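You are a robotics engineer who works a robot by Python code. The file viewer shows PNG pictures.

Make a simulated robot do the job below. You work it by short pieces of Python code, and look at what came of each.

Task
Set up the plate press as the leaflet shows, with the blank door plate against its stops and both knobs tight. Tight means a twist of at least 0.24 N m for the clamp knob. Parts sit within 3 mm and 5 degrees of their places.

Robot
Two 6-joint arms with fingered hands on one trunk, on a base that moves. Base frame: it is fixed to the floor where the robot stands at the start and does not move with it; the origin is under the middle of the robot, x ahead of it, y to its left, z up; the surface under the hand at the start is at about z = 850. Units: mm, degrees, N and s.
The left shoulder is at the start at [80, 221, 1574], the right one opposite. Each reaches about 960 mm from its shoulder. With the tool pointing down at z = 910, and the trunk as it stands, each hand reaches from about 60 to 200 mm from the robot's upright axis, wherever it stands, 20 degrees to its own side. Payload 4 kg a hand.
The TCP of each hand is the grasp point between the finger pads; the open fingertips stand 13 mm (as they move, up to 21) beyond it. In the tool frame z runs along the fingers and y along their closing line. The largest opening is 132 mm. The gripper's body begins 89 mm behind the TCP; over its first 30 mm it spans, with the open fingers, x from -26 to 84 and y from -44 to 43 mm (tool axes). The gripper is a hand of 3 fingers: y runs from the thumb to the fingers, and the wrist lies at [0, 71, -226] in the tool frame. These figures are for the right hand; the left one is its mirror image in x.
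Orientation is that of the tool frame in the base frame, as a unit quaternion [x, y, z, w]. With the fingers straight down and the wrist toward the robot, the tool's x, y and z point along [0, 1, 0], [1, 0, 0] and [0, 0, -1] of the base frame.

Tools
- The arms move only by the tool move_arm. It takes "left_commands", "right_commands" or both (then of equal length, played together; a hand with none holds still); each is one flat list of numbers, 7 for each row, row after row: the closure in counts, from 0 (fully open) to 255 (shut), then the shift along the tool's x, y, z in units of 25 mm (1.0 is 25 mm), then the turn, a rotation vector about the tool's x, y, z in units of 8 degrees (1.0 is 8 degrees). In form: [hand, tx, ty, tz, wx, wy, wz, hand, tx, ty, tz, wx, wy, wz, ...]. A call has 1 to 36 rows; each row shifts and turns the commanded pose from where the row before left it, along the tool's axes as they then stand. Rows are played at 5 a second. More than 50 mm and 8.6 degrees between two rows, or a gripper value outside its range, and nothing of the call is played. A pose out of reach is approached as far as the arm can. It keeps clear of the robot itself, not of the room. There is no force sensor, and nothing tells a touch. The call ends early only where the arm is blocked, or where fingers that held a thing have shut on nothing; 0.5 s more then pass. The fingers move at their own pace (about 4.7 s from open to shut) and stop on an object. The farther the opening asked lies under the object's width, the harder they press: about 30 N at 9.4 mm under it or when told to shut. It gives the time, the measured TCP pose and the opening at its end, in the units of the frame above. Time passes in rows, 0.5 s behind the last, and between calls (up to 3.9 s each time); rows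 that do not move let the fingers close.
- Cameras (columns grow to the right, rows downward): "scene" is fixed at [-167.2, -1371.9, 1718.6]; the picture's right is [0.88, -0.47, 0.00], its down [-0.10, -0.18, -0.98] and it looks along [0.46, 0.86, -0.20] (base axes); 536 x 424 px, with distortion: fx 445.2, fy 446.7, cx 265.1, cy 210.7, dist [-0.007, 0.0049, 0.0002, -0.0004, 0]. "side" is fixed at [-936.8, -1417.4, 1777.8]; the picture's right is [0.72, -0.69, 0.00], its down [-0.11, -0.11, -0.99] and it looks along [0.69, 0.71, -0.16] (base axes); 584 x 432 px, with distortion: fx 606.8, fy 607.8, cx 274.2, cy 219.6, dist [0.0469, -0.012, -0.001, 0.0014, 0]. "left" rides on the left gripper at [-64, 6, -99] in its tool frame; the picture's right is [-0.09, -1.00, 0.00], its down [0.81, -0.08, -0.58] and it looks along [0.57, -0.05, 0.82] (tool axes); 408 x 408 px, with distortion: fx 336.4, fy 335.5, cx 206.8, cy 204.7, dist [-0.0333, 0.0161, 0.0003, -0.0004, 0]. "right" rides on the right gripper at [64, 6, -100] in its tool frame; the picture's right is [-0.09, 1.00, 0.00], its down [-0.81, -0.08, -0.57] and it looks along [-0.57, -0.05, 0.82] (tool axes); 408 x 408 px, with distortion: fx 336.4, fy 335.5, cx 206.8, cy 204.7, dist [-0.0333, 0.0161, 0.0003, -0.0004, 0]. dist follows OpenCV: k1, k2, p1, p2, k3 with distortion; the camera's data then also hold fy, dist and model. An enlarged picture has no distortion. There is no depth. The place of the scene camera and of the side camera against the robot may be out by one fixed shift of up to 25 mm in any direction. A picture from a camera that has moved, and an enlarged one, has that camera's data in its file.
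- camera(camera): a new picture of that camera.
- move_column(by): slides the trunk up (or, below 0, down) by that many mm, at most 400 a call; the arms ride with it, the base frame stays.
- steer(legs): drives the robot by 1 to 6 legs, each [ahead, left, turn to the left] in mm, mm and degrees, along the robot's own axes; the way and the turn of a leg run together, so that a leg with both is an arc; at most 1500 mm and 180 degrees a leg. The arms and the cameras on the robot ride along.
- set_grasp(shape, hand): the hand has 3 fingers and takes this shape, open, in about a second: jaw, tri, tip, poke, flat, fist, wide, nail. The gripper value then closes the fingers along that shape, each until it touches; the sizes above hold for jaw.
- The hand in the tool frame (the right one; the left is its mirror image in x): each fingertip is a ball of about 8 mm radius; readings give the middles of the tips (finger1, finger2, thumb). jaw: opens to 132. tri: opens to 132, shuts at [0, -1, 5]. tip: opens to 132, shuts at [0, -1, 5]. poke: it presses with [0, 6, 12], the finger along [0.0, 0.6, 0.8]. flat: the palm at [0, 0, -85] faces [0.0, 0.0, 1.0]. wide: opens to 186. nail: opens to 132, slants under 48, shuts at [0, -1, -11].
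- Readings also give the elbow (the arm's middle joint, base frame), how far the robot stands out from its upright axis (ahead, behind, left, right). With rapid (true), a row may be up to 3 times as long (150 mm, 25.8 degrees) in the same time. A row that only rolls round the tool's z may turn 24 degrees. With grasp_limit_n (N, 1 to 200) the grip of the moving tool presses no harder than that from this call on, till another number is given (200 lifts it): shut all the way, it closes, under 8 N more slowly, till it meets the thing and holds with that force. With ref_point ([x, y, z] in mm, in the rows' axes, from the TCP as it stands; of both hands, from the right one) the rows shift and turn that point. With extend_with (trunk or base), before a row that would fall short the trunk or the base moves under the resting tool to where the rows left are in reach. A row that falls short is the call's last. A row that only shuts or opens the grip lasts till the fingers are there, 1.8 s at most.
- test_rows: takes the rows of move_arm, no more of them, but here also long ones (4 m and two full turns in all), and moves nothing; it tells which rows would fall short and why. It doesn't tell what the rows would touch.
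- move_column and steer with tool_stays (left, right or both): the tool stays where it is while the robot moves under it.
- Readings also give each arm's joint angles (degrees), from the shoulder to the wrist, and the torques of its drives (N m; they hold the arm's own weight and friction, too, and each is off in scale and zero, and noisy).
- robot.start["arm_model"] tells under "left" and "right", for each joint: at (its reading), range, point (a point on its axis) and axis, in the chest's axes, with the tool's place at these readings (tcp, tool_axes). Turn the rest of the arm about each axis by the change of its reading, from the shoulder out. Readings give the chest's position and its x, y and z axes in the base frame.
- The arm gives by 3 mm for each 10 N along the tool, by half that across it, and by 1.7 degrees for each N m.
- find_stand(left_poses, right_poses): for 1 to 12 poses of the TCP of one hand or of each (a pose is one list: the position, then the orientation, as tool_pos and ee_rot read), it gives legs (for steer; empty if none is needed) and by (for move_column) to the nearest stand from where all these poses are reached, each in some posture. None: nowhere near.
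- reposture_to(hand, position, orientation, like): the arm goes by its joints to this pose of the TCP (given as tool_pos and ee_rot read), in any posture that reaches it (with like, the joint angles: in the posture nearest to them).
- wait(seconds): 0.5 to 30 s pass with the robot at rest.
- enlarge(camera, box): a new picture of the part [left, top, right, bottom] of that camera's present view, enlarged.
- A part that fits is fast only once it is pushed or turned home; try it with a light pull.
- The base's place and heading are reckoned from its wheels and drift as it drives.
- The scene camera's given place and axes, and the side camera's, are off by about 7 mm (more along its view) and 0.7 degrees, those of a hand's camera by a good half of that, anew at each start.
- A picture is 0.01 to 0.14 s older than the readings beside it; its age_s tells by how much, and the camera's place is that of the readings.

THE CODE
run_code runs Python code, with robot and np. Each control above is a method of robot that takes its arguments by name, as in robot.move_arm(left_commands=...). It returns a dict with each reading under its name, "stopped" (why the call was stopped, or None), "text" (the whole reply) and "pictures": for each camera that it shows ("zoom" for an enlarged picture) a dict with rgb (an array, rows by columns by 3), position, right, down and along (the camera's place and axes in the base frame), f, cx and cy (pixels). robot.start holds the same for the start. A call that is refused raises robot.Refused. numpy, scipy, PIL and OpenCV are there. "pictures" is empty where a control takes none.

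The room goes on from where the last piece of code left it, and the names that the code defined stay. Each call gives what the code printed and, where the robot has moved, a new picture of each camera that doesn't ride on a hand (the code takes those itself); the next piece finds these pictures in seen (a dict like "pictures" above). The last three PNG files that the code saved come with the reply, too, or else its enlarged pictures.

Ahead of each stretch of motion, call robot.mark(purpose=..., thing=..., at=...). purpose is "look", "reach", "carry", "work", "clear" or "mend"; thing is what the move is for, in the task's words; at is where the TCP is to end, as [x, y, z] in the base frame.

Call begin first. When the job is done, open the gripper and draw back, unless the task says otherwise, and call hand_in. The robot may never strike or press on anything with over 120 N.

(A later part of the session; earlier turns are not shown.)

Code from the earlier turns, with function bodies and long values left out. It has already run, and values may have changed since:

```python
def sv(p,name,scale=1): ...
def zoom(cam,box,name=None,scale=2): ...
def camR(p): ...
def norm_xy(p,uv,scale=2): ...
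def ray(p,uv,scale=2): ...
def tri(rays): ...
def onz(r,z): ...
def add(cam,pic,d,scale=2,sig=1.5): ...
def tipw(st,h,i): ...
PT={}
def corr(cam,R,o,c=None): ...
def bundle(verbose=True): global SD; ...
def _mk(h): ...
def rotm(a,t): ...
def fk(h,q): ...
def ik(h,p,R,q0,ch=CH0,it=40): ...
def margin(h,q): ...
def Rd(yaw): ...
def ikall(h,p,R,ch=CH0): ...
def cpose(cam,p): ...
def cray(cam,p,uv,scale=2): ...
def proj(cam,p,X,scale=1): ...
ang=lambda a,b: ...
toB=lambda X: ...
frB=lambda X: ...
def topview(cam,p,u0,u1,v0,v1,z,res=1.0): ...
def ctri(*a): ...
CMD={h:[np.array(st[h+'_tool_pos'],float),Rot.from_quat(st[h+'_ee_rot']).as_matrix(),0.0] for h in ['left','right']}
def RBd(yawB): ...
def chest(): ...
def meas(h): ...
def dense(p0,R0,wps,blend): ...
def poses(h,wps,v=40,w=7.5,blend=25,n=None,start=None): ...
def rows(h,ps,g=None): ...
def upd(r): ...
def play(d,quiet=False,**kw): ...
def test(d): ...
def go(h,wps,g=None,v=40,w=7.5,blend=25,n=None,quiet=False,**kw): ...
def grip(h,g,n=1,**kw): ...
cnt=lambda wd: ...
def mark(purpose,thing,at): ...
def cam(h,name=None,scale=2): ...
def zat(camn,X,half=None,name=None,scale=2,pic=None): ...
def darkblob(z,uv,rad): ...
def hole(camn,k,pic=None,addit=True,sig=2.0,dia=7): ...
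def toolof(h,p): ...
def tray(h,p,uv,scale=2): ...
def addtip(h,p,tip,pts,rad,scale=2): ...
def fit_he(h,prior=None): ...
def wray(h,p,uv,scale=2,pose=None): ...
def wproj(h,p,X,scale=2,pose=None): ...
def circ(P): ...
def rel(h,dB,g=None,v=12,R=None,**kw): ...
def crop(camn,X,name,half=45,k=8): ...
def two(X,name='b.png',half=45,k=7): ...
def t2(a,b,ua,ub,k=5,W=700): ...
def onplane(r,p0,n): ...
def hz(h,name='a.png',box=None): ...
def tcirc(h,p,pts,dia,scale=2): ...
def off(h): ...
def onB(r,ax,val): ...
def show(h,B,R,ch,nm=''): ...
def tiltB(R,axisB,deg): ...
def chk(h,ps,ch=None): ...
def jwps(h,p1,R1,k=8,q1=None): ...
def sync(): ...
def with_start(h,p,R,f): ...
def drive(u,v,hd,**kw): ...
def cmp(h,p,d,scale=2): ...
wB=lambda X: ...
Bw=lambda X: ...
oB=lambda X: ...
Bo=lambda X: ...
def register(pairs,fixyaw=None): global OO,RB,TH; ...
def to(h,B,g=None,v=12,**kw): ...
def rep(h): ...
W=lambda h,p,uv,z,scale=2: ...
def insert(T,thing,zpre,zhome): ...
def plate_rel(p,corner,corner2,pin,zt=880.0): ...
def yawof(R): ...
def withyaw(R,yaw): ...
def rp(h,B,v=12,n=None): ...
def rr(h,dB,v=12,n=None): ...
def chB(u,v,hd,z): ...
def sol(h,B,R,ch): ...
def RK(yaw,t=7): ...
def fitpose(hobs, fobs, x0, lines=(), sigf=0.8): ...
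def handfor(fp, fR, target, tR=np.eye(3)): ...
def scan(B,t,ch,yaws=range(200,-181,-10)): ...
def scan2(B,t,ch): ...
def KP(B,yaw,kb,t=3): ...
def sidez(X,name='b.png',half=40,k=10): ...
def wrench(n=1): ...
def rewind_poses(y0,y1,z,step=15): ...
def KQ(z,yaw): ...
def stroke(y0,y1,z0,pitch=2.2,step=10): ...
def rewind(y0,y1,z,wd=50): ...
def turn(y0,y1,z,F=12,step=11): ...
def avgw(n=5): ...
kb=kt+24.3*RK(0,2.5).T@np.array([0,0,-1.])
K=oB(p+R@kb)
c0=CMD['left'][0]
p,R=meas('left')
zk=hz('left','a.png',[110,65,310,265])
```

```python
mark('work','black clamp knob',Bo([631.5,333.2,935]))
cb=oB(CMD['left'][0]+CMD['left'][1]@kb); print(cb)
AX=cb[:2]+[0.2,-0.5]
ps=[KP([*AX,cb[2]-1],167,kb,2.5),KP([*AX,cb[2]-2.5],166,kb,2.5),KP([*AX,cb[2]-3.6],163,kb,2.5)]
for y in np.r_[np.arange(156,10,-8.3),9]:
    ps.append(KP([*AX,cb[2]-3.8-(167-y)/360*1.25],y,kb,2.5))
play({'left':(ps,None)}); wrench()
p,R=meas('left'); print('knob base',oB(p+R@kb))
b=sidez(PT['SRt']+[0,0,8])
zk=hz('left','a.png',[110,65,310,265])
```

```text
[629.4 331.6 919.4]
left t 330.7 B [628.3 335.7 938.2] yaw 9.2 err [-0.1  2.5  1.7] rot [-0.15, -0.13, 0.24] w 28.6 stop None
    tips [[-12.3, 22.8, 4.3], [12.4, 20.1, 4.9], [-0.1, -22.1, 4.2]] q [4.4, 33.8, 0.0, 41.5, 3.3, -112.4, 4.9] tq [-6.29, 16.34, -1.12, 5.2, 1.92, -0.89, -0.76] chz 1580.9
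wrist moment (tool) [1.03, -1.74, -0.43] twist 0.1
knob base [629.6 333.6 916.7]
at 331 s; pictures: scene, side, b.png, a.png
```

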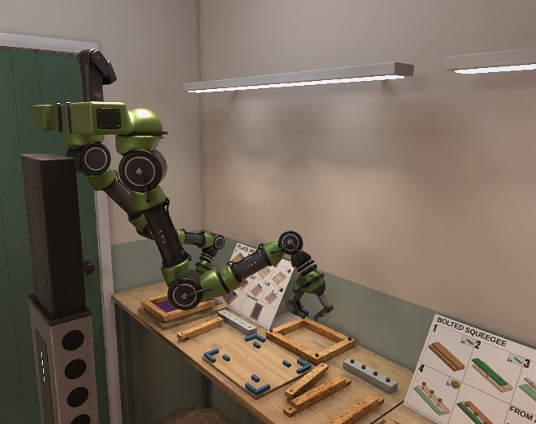

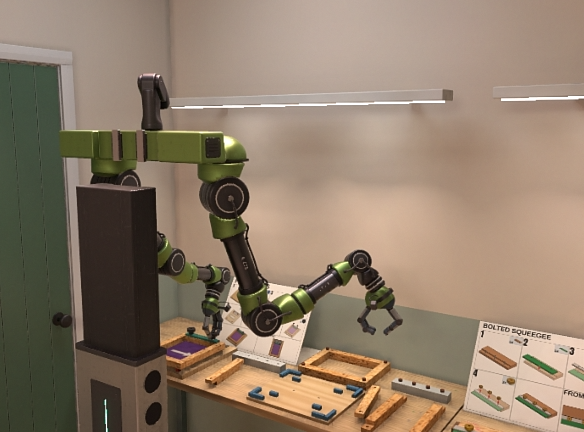

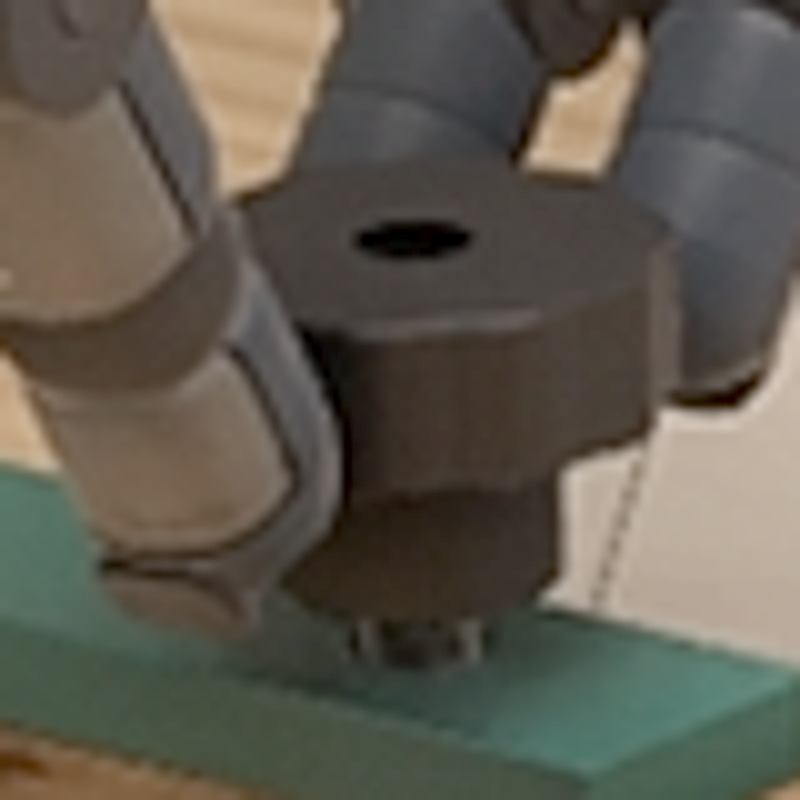

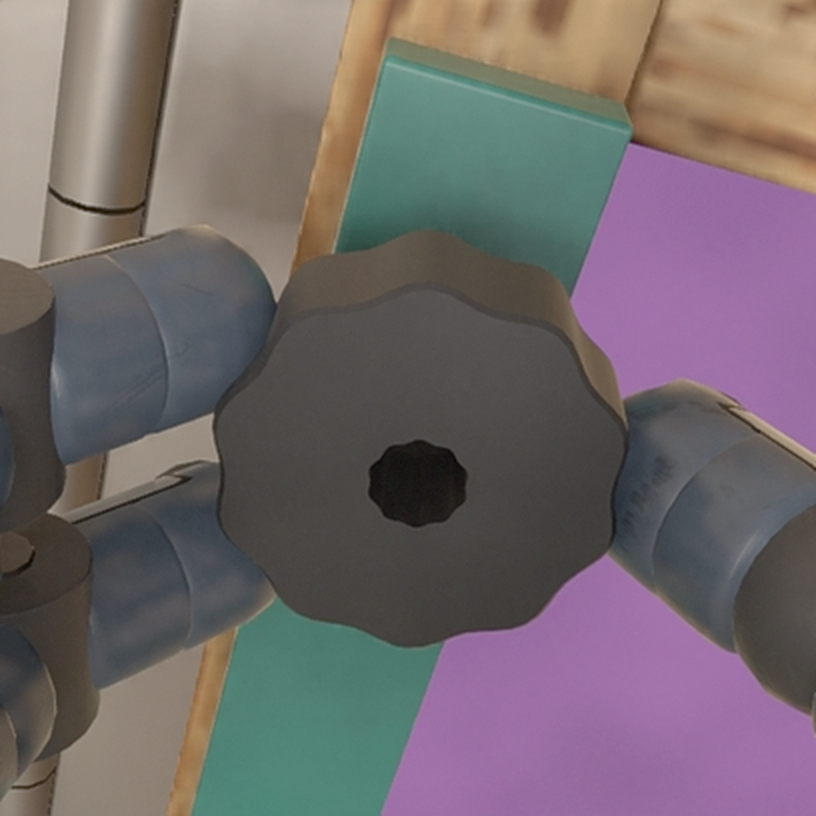

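```python
cb=oB(CMD['left'][0]+CMD['left'][1]@kb); kb2=kb+[-0.8,0,0]
AX=np.array([629.9,332.3])
ys=np.r_[np.arange(4,-158,-8.4),-160]; ps=[]
for i,y in enumerate(ys):
    s=min(1,(i+1)/2); ps.append(KP([*(cb[:2]*(1-s)+AX*s),cb[2]-(9-y)/360*1.25],y,kb*(1-s)+kb2*s,2.5))
play({'left':(ps,None)}); wrench()
b=sidez(PT['SRt']+[0,0,8])
zk=hz('left','a.png',[110,65,310,265])
```

```text
left t 335.4 B [632.9 330.6 938.2] yaw -159.7 err [1.2 0.8 2.3] rot [0.39, -0.11, 0.31] w 28.5 stop None
    tips [[-12.5, 20.7, 3.9], [11.5, 19.1, 4.0], [0.0, -23.6, 4.2]] q [0.8, 10.6, 0.0, 76.8, -15.1, -52.1, -155.3] tq [-1.28, 11.85, -0.12, 8.91, 0.09, 0.22, 0.08] chz 1582.3
wrist moment (tool) [0.19, 0.11, 0.03] twist -0.01
at 335 s; pictures: scene, side, b.png, a.png
```

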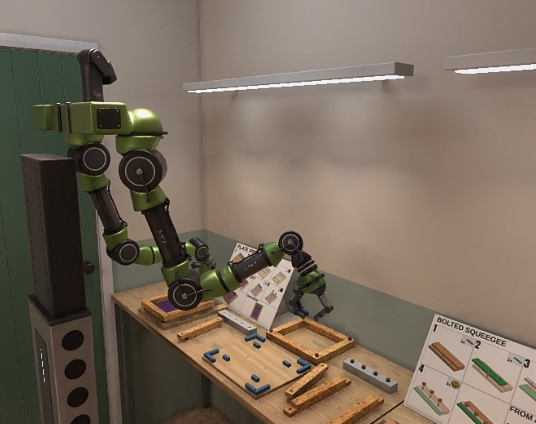

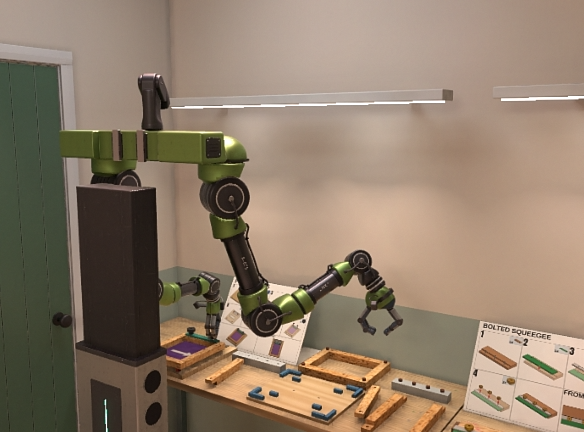

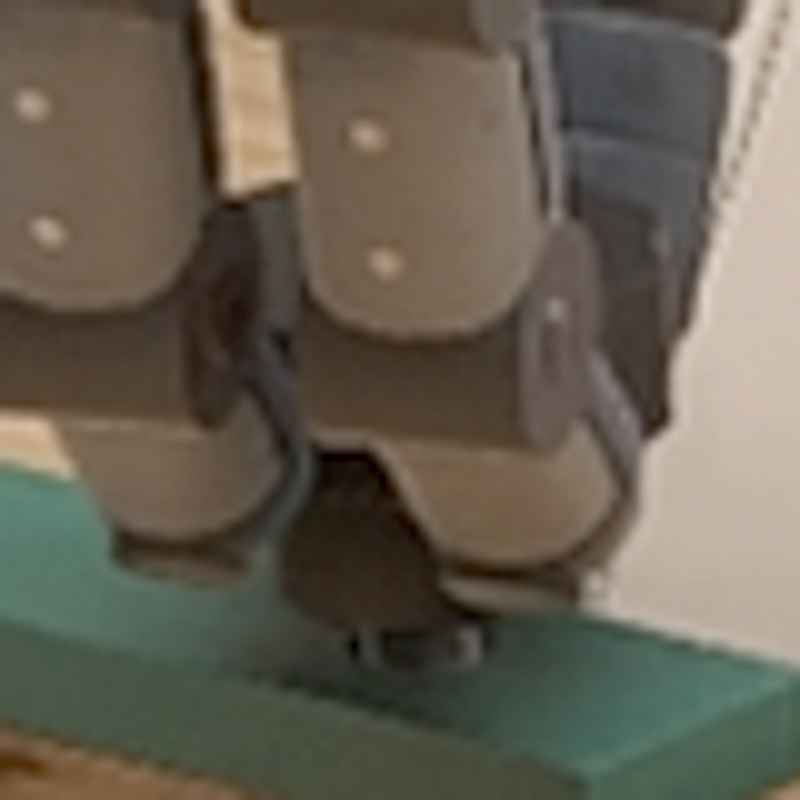

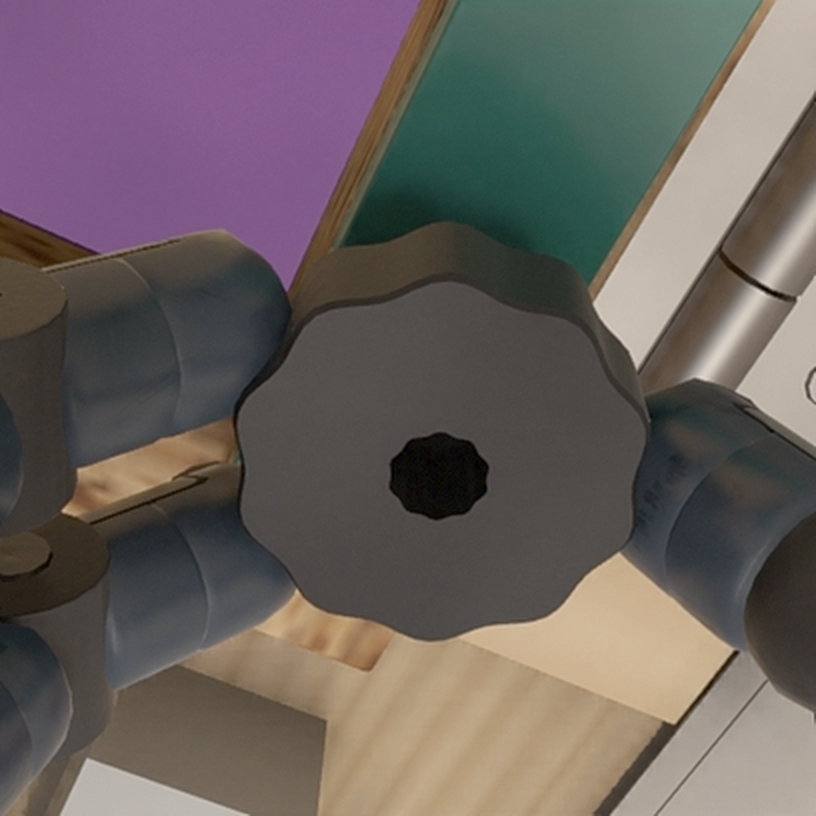

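```python
AX=np.array([630.0,332.2]); k0=np.array([-2.2,1.9,0])
ps=rewind_poses(-160,164,938,18); chk('left',ps); r=test({'left':(ps,None)})
if 'every row' in r['text']:
    rewind(-160,164,938.0)
    b=sidez(PT['SRt']+[0,0,8])
    zk=hz('left','a.png',[110,65,310,265])
```

```text
left [23, 34, 52, 41, 31, 22, 15, 10, 7, 6, 6, 7, 9, 13, 20, 29, 39, 50, 38, 28, 22] [  7.  10.  77.  19. -51. 150.]
every row is in reach
left fingertips at the last pose, as now bent (base frame): [[527.0, 470.0, 936.0], [528.0, 446.0, 935.0], [571.0, 455.0, 937.0]]
left t 342.0 B [630.4 330.3 939.8] yaw 164.0 err [-0.8  0.8  1.8] rot [0.06, -0.1, -0.02] w 49.8 stop None
    tips [[-12.3, 32.7, 5.3], [11.0, 33.4, 5.0], [0.4, -33.5, 4.2]] q [6.3, 9.1, 0.0, 78.6, 18.4, -51.1, 150.6] tq [-1.12, 12.56, -0.71, 8.81, 0.3, 0.58, 0.0] chz 1582.3
at 342 s; pictures: scene, side, b.png, a.png
```

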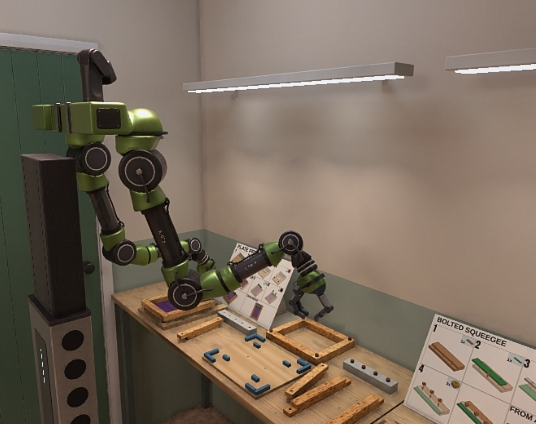

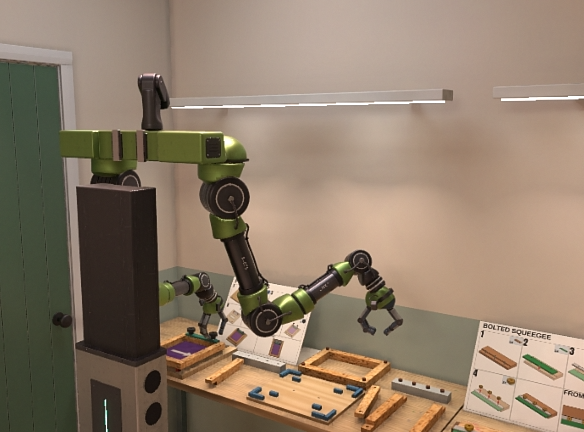

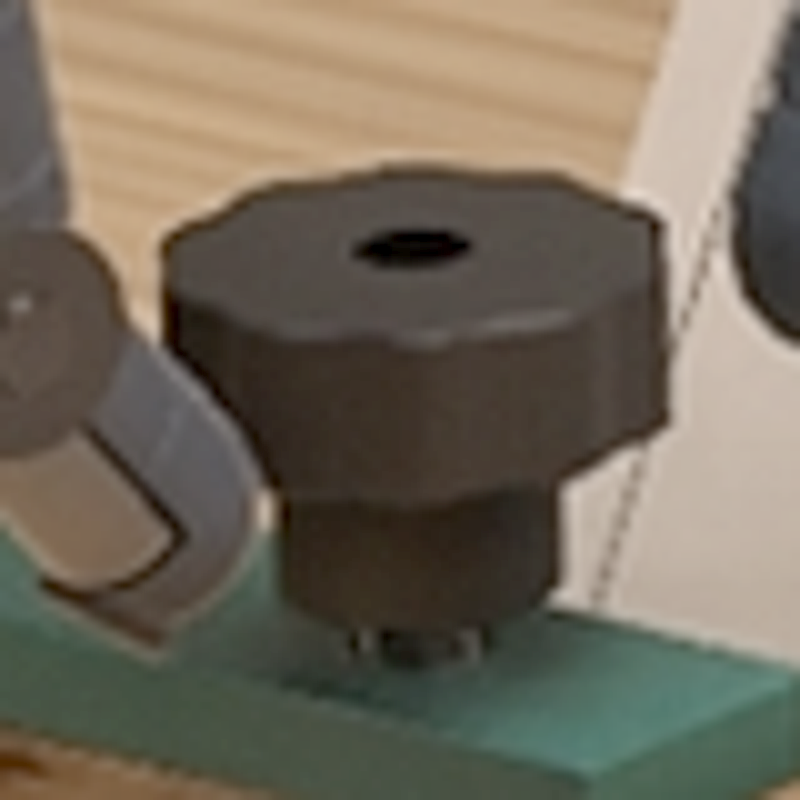

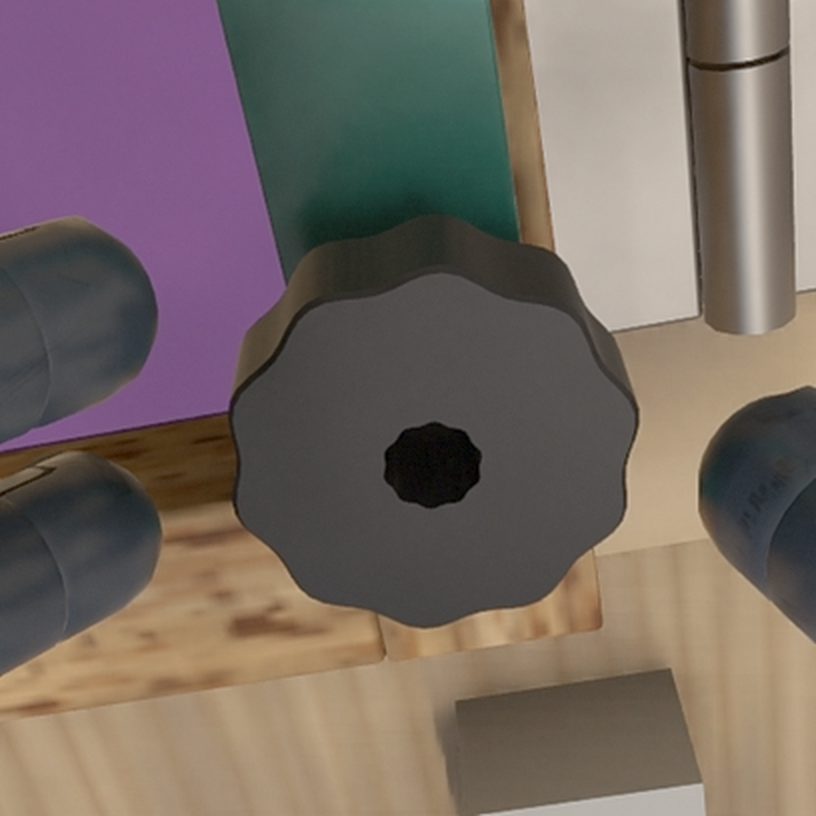

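```python
AX=np.array([630.8,332.6])
p0=KQ(938,164)
play({'left':([p0,p0]+stroke(164,-160,938,1.25,11),255)},grasp_limit_n=12); wrench()
zk=hz('left','c.png',[110,65,310,265])
rewind(-160,164,936.9)
b=sidez(PT['SRt']+[0,0,8])
zk=hz('left','a.png',[110,65,310,265])
```

```text
left t 350.4 B [633.  330.9 940.2] yaw -159.8 err [-0.3 -0.3  3.3] rot [0.09, -0.08, 0.16] w 27.6 stop None
    tips [[-12.5, 23.5, 5.0], [12.4, 19.5, 4.8], [0.8, -22.5, 4.1]] q [0.5, 9.3, 0.0, 78.3, -16.4, -50.2, -154.3] tq [-0.73, 12.16, -0.58, 9.15, -0.54, -0.35, -0.25] chz 1583.0
wrist moment (tool) [-0.08, -0.67, -0.19] twist 0.01
left t 356.2 B [631.8 330.3 940.8] yaw 164.3 err [-0.3  0.4  3.9] rot [0.02, -0.26, 0.3] w 50.2 stop None
    tips [[-12.1, 32.0, 5.2], [12.2, 31.5, 5.9], [-0.1, -34.5, 3.8]] q [6.3, 9.1, 0.0, 78.6, 18.4, -51.1, 150.9] tq [-1.84, 11.77, -0.73, 8.63, 0.07, 0.57, 0.06] chz 1581.8
at 356 s; pictures: scene, side, c.png, b.png, a.png
```

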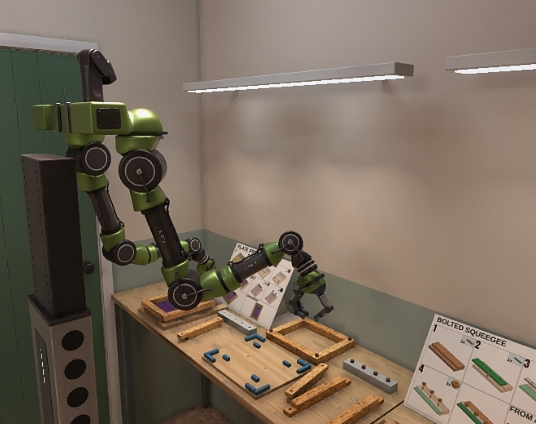

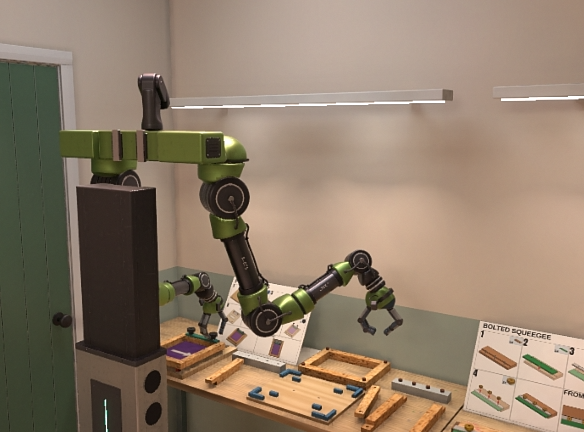

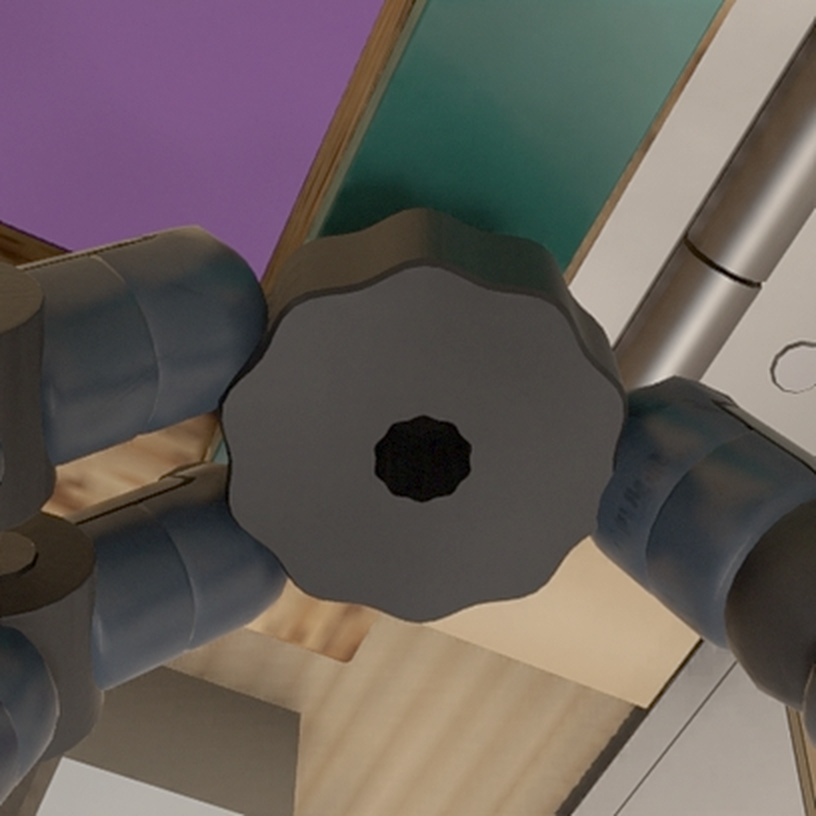

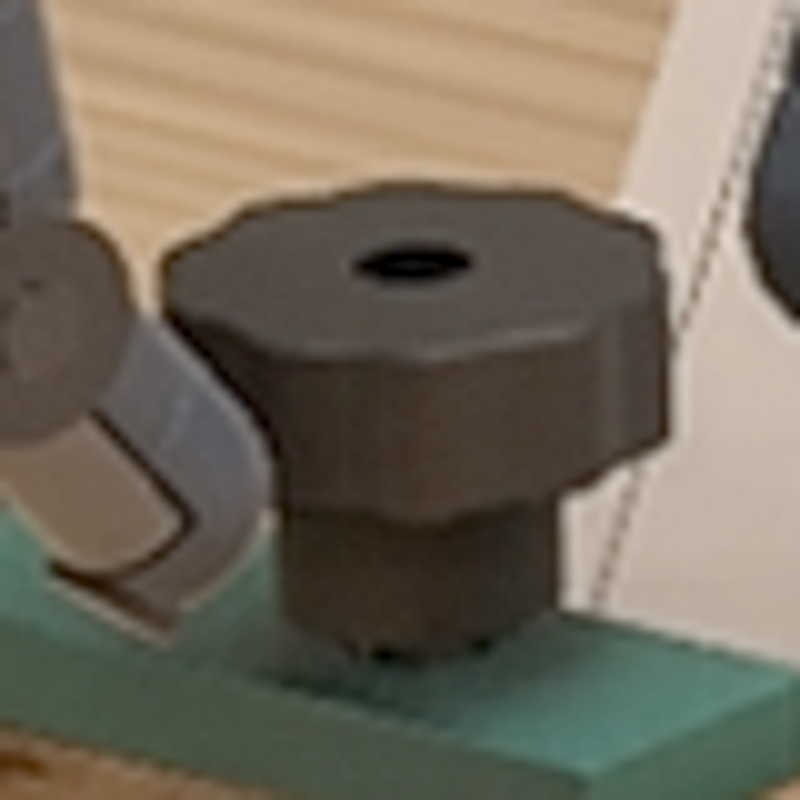

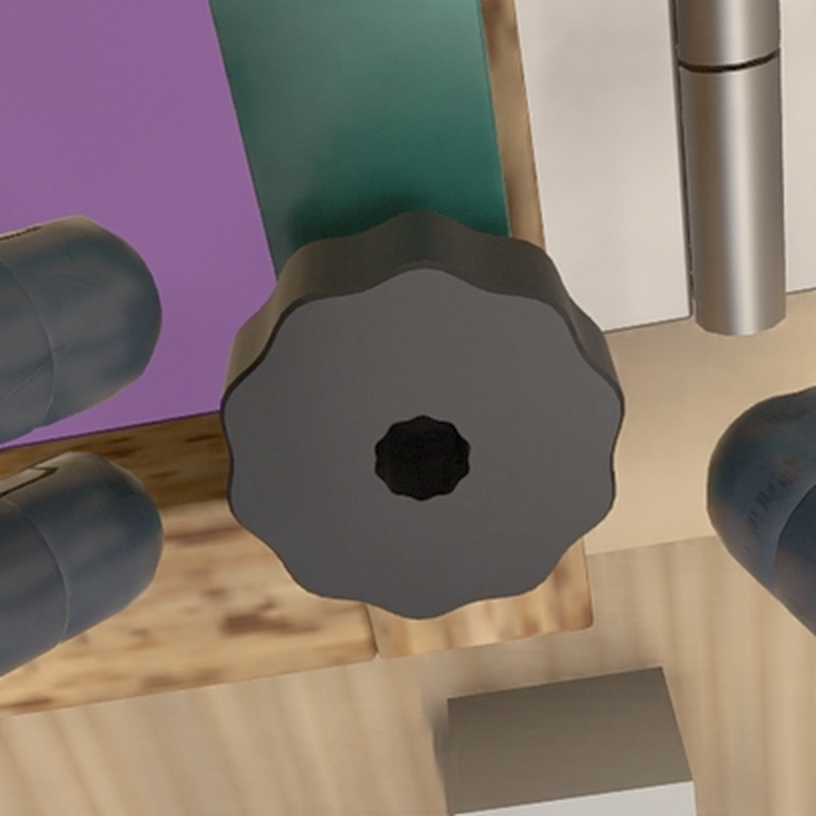

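```python
AX=np.array([630.9,332.6])
p0=KQ(935.2,165)
r=play({'left':([p0,p0]+stroke(165,-160,935.2,1.25,11),255)},grasp_limit_n=12); wrench()
if not r['stopped']:
    rewind(-160,165,934.2)
    b=sidez(PT['SRt']+[0,0,8],'c.png')
    turn(165,-160,934.2)
    rewind(-160,165,933.1)
    b=sidez(PT['SRt']+[0,0,8])
    zk=hz('left','a.png',[110,65,310,265])
```

```text
left t 363.4 B [634.7 330.9 937.9] yaw -159.8 err [ 1.2 -0.3  3.8] rot [0.25, -0.06, 0.16] w 27.6 stop None
    tips [[-12.0, 24.5, 4.6], [12.2, 19.0, 4.4], [-0.1, -21.9, 4.0]] q [0.5, 9.3, 0.0, 78.0, -16.4, -49.9, -154.3] tq [-1.28, 10.96, -0.35, 8.76, -0.39, -0.36, -0.21] chz 1582.7
wrist moment (tool) [-0.16, -0.53, -0.13] twist 0.03
left t 369.2 B [631.3 330.1 938.3] yaw 165.3 err [-0.9  0.1  4.1] rot [-0.17, -0.37, 0.27] w 50.3 stop None
    tips [[-12.4, 32.0, 4.2], [11.8, 32.9, 5.0], [0.7, -35.2, 4.2]] q [6.3, 9.1, 0.0, 78.4, 18.0, -50.4, 151.9] tq [-1.75, 12.18, -1.16, 8.86, 0.18, 0.52, 0.16] chz 1583.2
left t 377.4 B [632.8 331.2 937.7] yaw -159.6 err [-0.7  0.   4.6] rot [0.33, -0.14, 0.41] w 26.8 stop None
    tips [[-11.4, 22.6, 4.6], [12.3, 19.6, 5.0], [0.2, -21.6, 4.0]] q [0.5, 9.2, 0.0, 78.3, -16.6, -50.0, -154.1] tq [-0.49, 10.8, -0.98, 9.24, -0.34, -0.37, -0.17] chz 1581.2
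wrist moment (tool) [-0.18, -0.49, -0.15] twist 0.0
left t 383.1 B [631.5 330.2 938.6] yaw 165.1 err [-0.6  0.2  5.5] rot [-0.33, -0.34, 0.11] w 51.0 stop None
    tips [[-12.3, 33.5, 5.3], [11.6, 33.0, 5.5], [0.7, -34.1, 3.9]] q [6.3, 9.0, 0.0, 78.5, 18.0, -50.4, 151.9] tq [-2.22, 12.05, -1.05, 8.85, 0.1, 0.67, 0.1] chz 1582.9
at 383 s; pictures: scene, side, c.png, b.png, a.png
```

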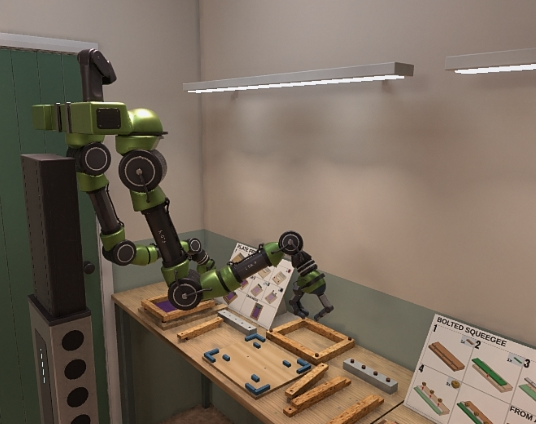

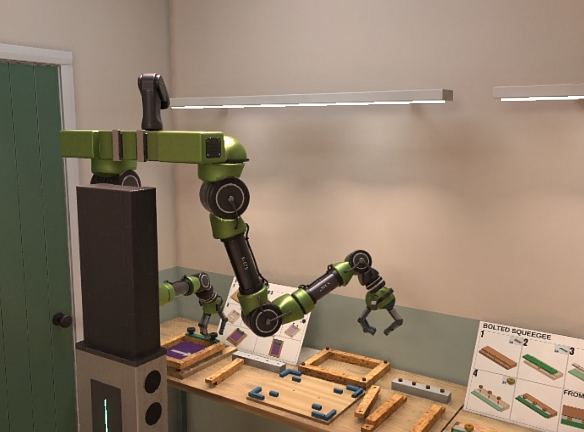

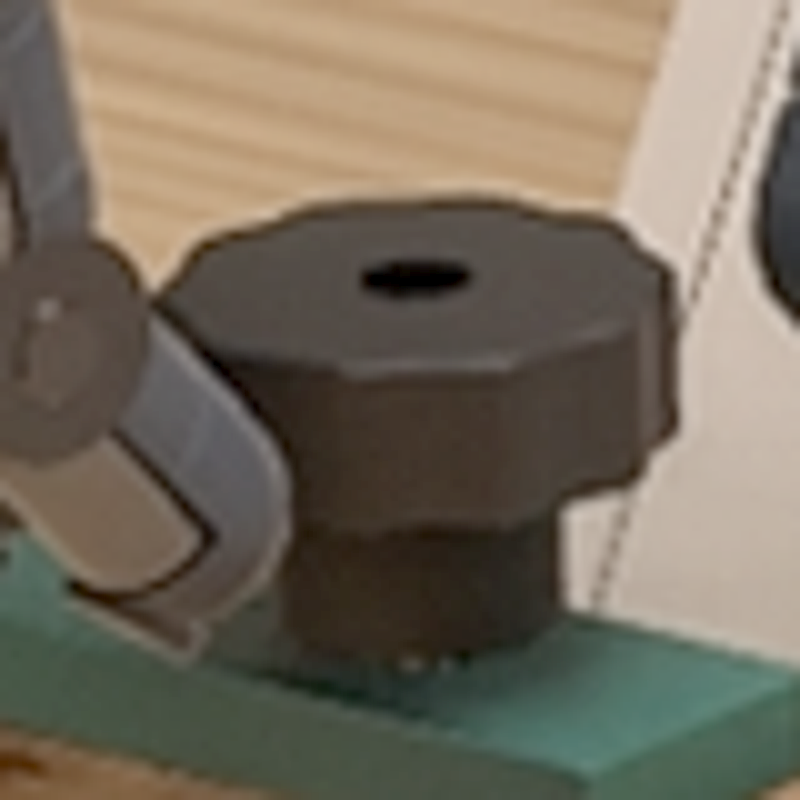

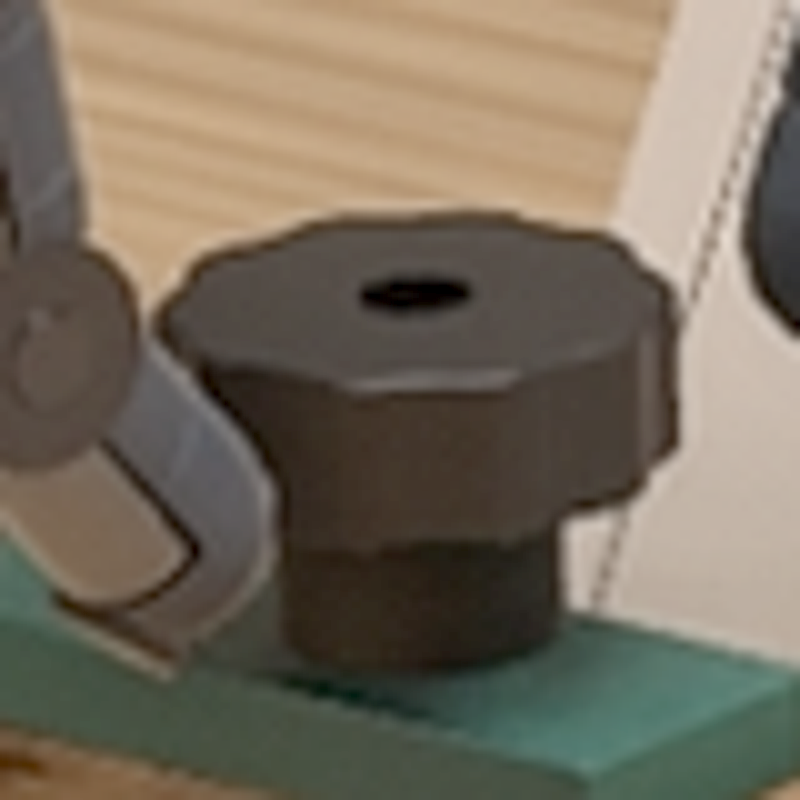

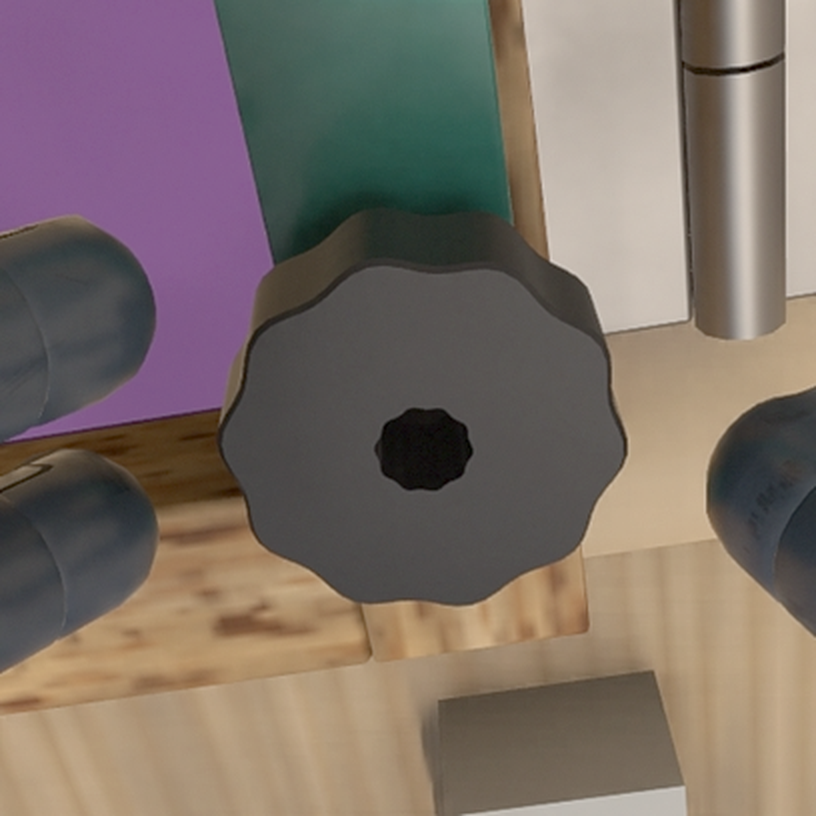

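```python
p0=KQ(930.5,152)
r=play({'left':([KQ(931.8,158.5),p0,p0]+stroke(152,-162,930.5,1.25,11),[cnt(46),cnt(44),255]+[255]*40)},grasp_limit_n=12); wrench()
b=sidez(PT['SRt']+[0,0,8])
zk=hz('left','a.png',[110,65,310,265])
```

```text
left t 391.5 B [634.2 328.8 937. ] yaw -161.3 err [ 0.8 -2.3  7.6] rot [-0.08, -0.08, 0.72] w 27.2 stop None
    tips [[-12.2, 22.4, 5.4], [11.4, 14.7, 4.0], [-0.1, -22.6, 3.2]] q [0.6, 9.3, 0.0, 77.7, -15.0, -49.2, -156.1] tq [1.23, 10.28, -0.54, 8.32, -1.32, -0.25, -0.84] chz 1582.4
wrist moment (tool) [0.2, -1.38, -0.02] twist 0.4
at 391 s; pictures: scene, side, b.png, a.png
```

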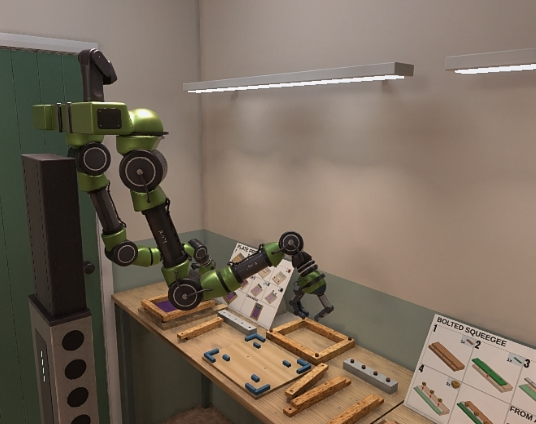

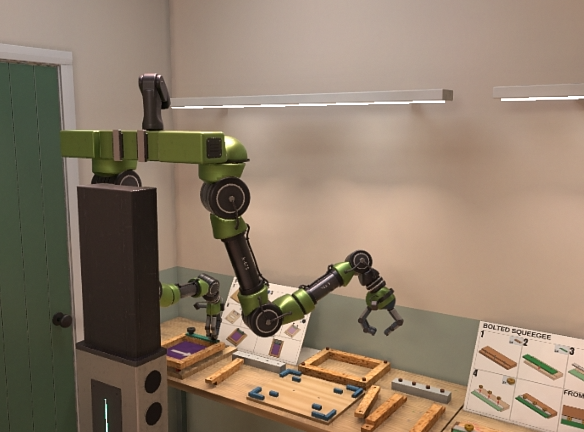

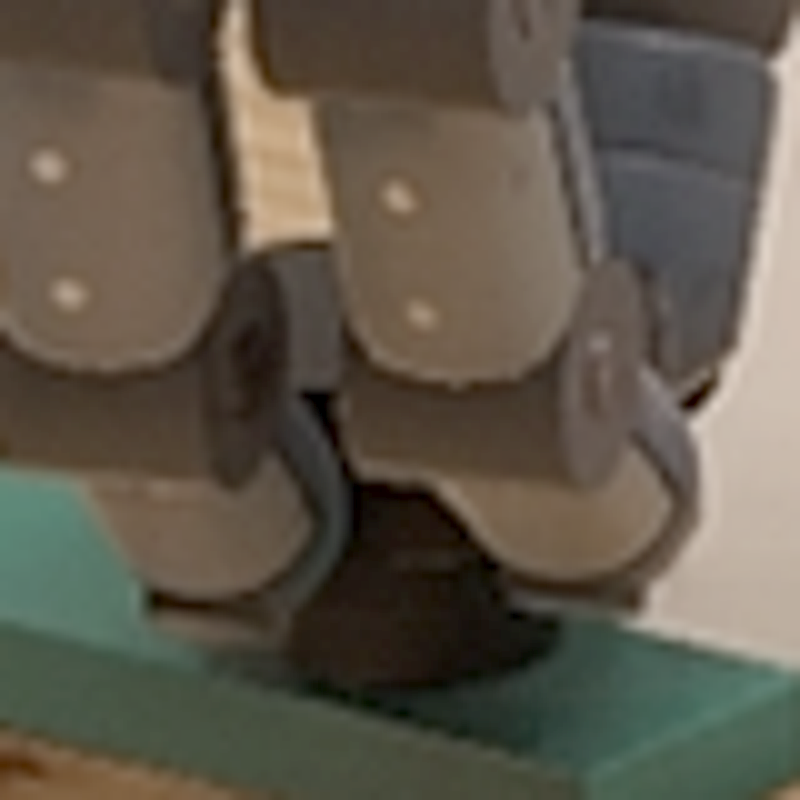

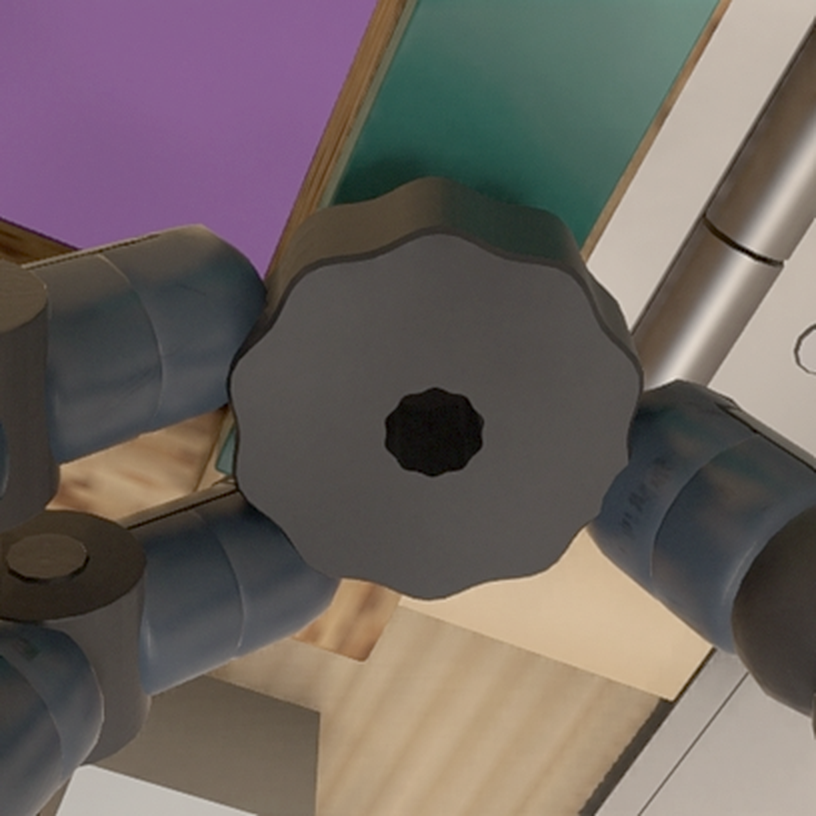

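```python
z=CMD['left'][0][2]
rewind(-162,-90,z,wd=52); wrench()
b=sidez(PT['SRt']+[0,0,8])
zk=hz('left','a.png',[110,65,310,265])
```

```text
left t 394.6 B [631.3 334.3 935.6] yaw -89.8 err [-1.8 -0.2  6.2] rot [0.2, -0.25, 0.17] w 52.1 stop None
    tips [[-12.1, 34.1, 3.3], [12.4, 33.9, 4.3], [-0.7, -35.2, 4.5]] q [-4.4, 21.0, 0.0, 61.3, -40.1, -86.8, -81.3] tq [-1.33, 15.97, -1.24, 7.64, -0.39, 0.0, 0.01] chz 1583.0
wrist moment (tool) [0.43, 0.04, 0.06] twist 0.05
at 395 s; pictures: scene, side, b.png, a.png
```

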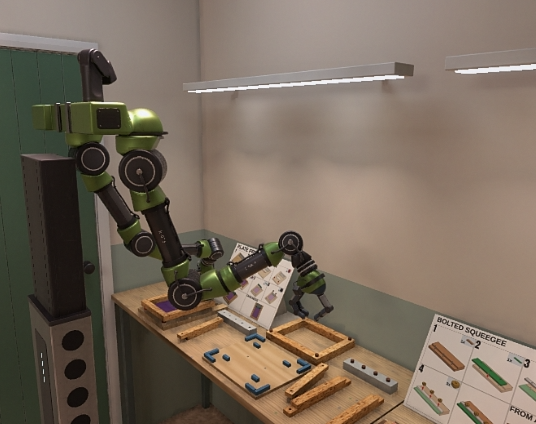

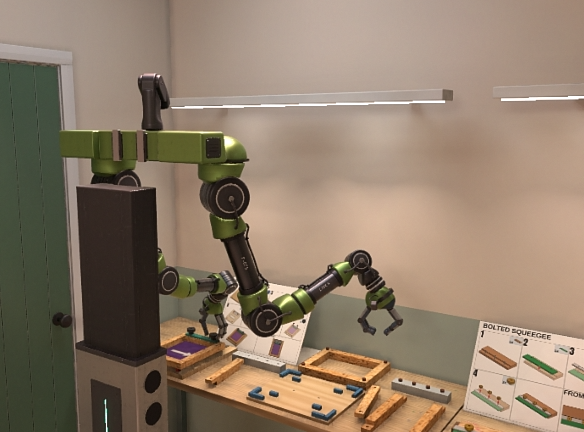

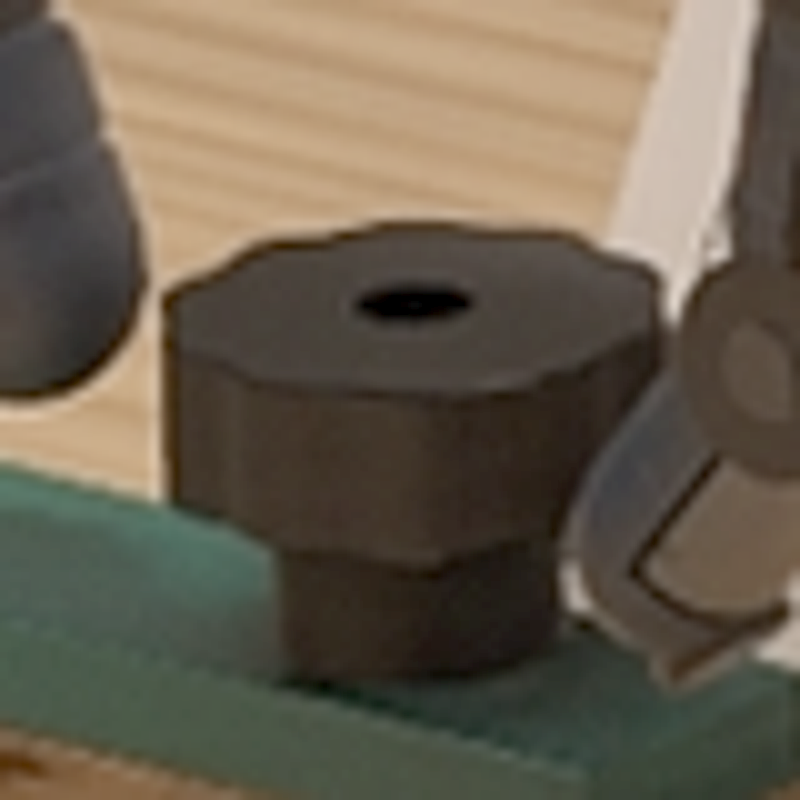

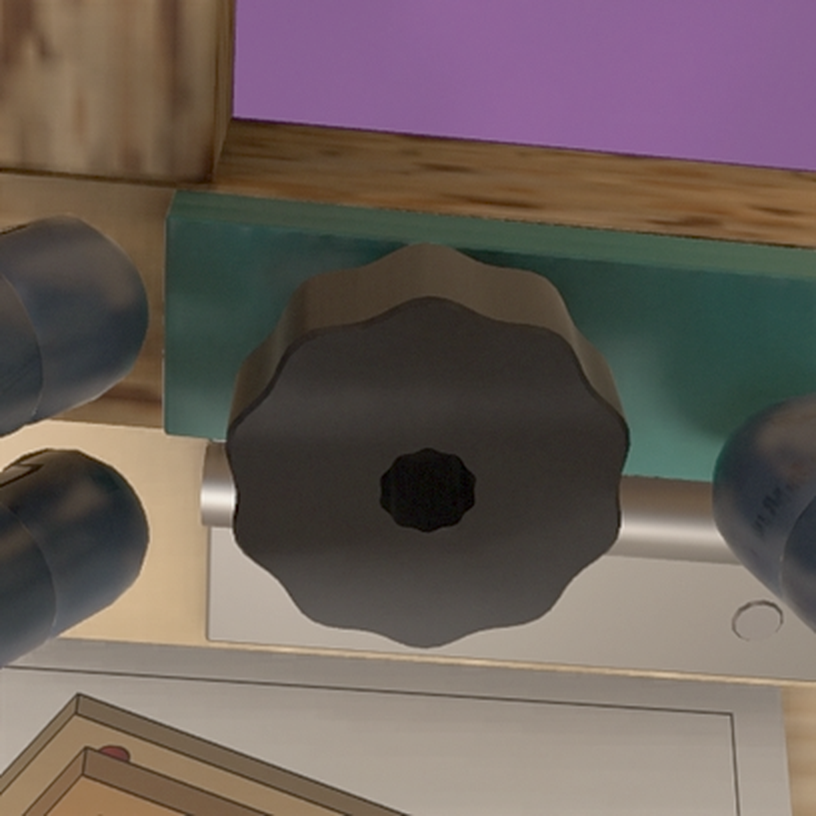

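```python
play({'left':([tuple(CMD['left'][:2])]+[KQ(z,y) for y in (-92,-96,-100,-104,-108,-110)],255)},grasp_limit_n=200); wrench()
b=sidez(PT['SRt']+[0,0,8])
zk=hz('left','a.png',[110,65,310,265])
```

```text
left t 397.7 B [634.1 333.8 935.5] yaw -108.8 err [0.5 0.2 6.1] rot [-0.17, -0.19, 1.24] w 28.3 stop None
    tips [[-12.7, 22.0, 5.1], [12.2, 17.7, 5.5], [-0.1, -21.9, 3.2]] q [-4.1, 17.0, 0.0, 67.2, -39.7, -75.9, -97.4] tq [-1.77, 12.69, -1.07, 8.0, -0.58, -0.3, -0.74] chz 1582.3
wrist moment (tool) [0.41, -0.77, 0.36] twist 0.6
at 398 s; pictures: scene, side, b.png, a.png
```

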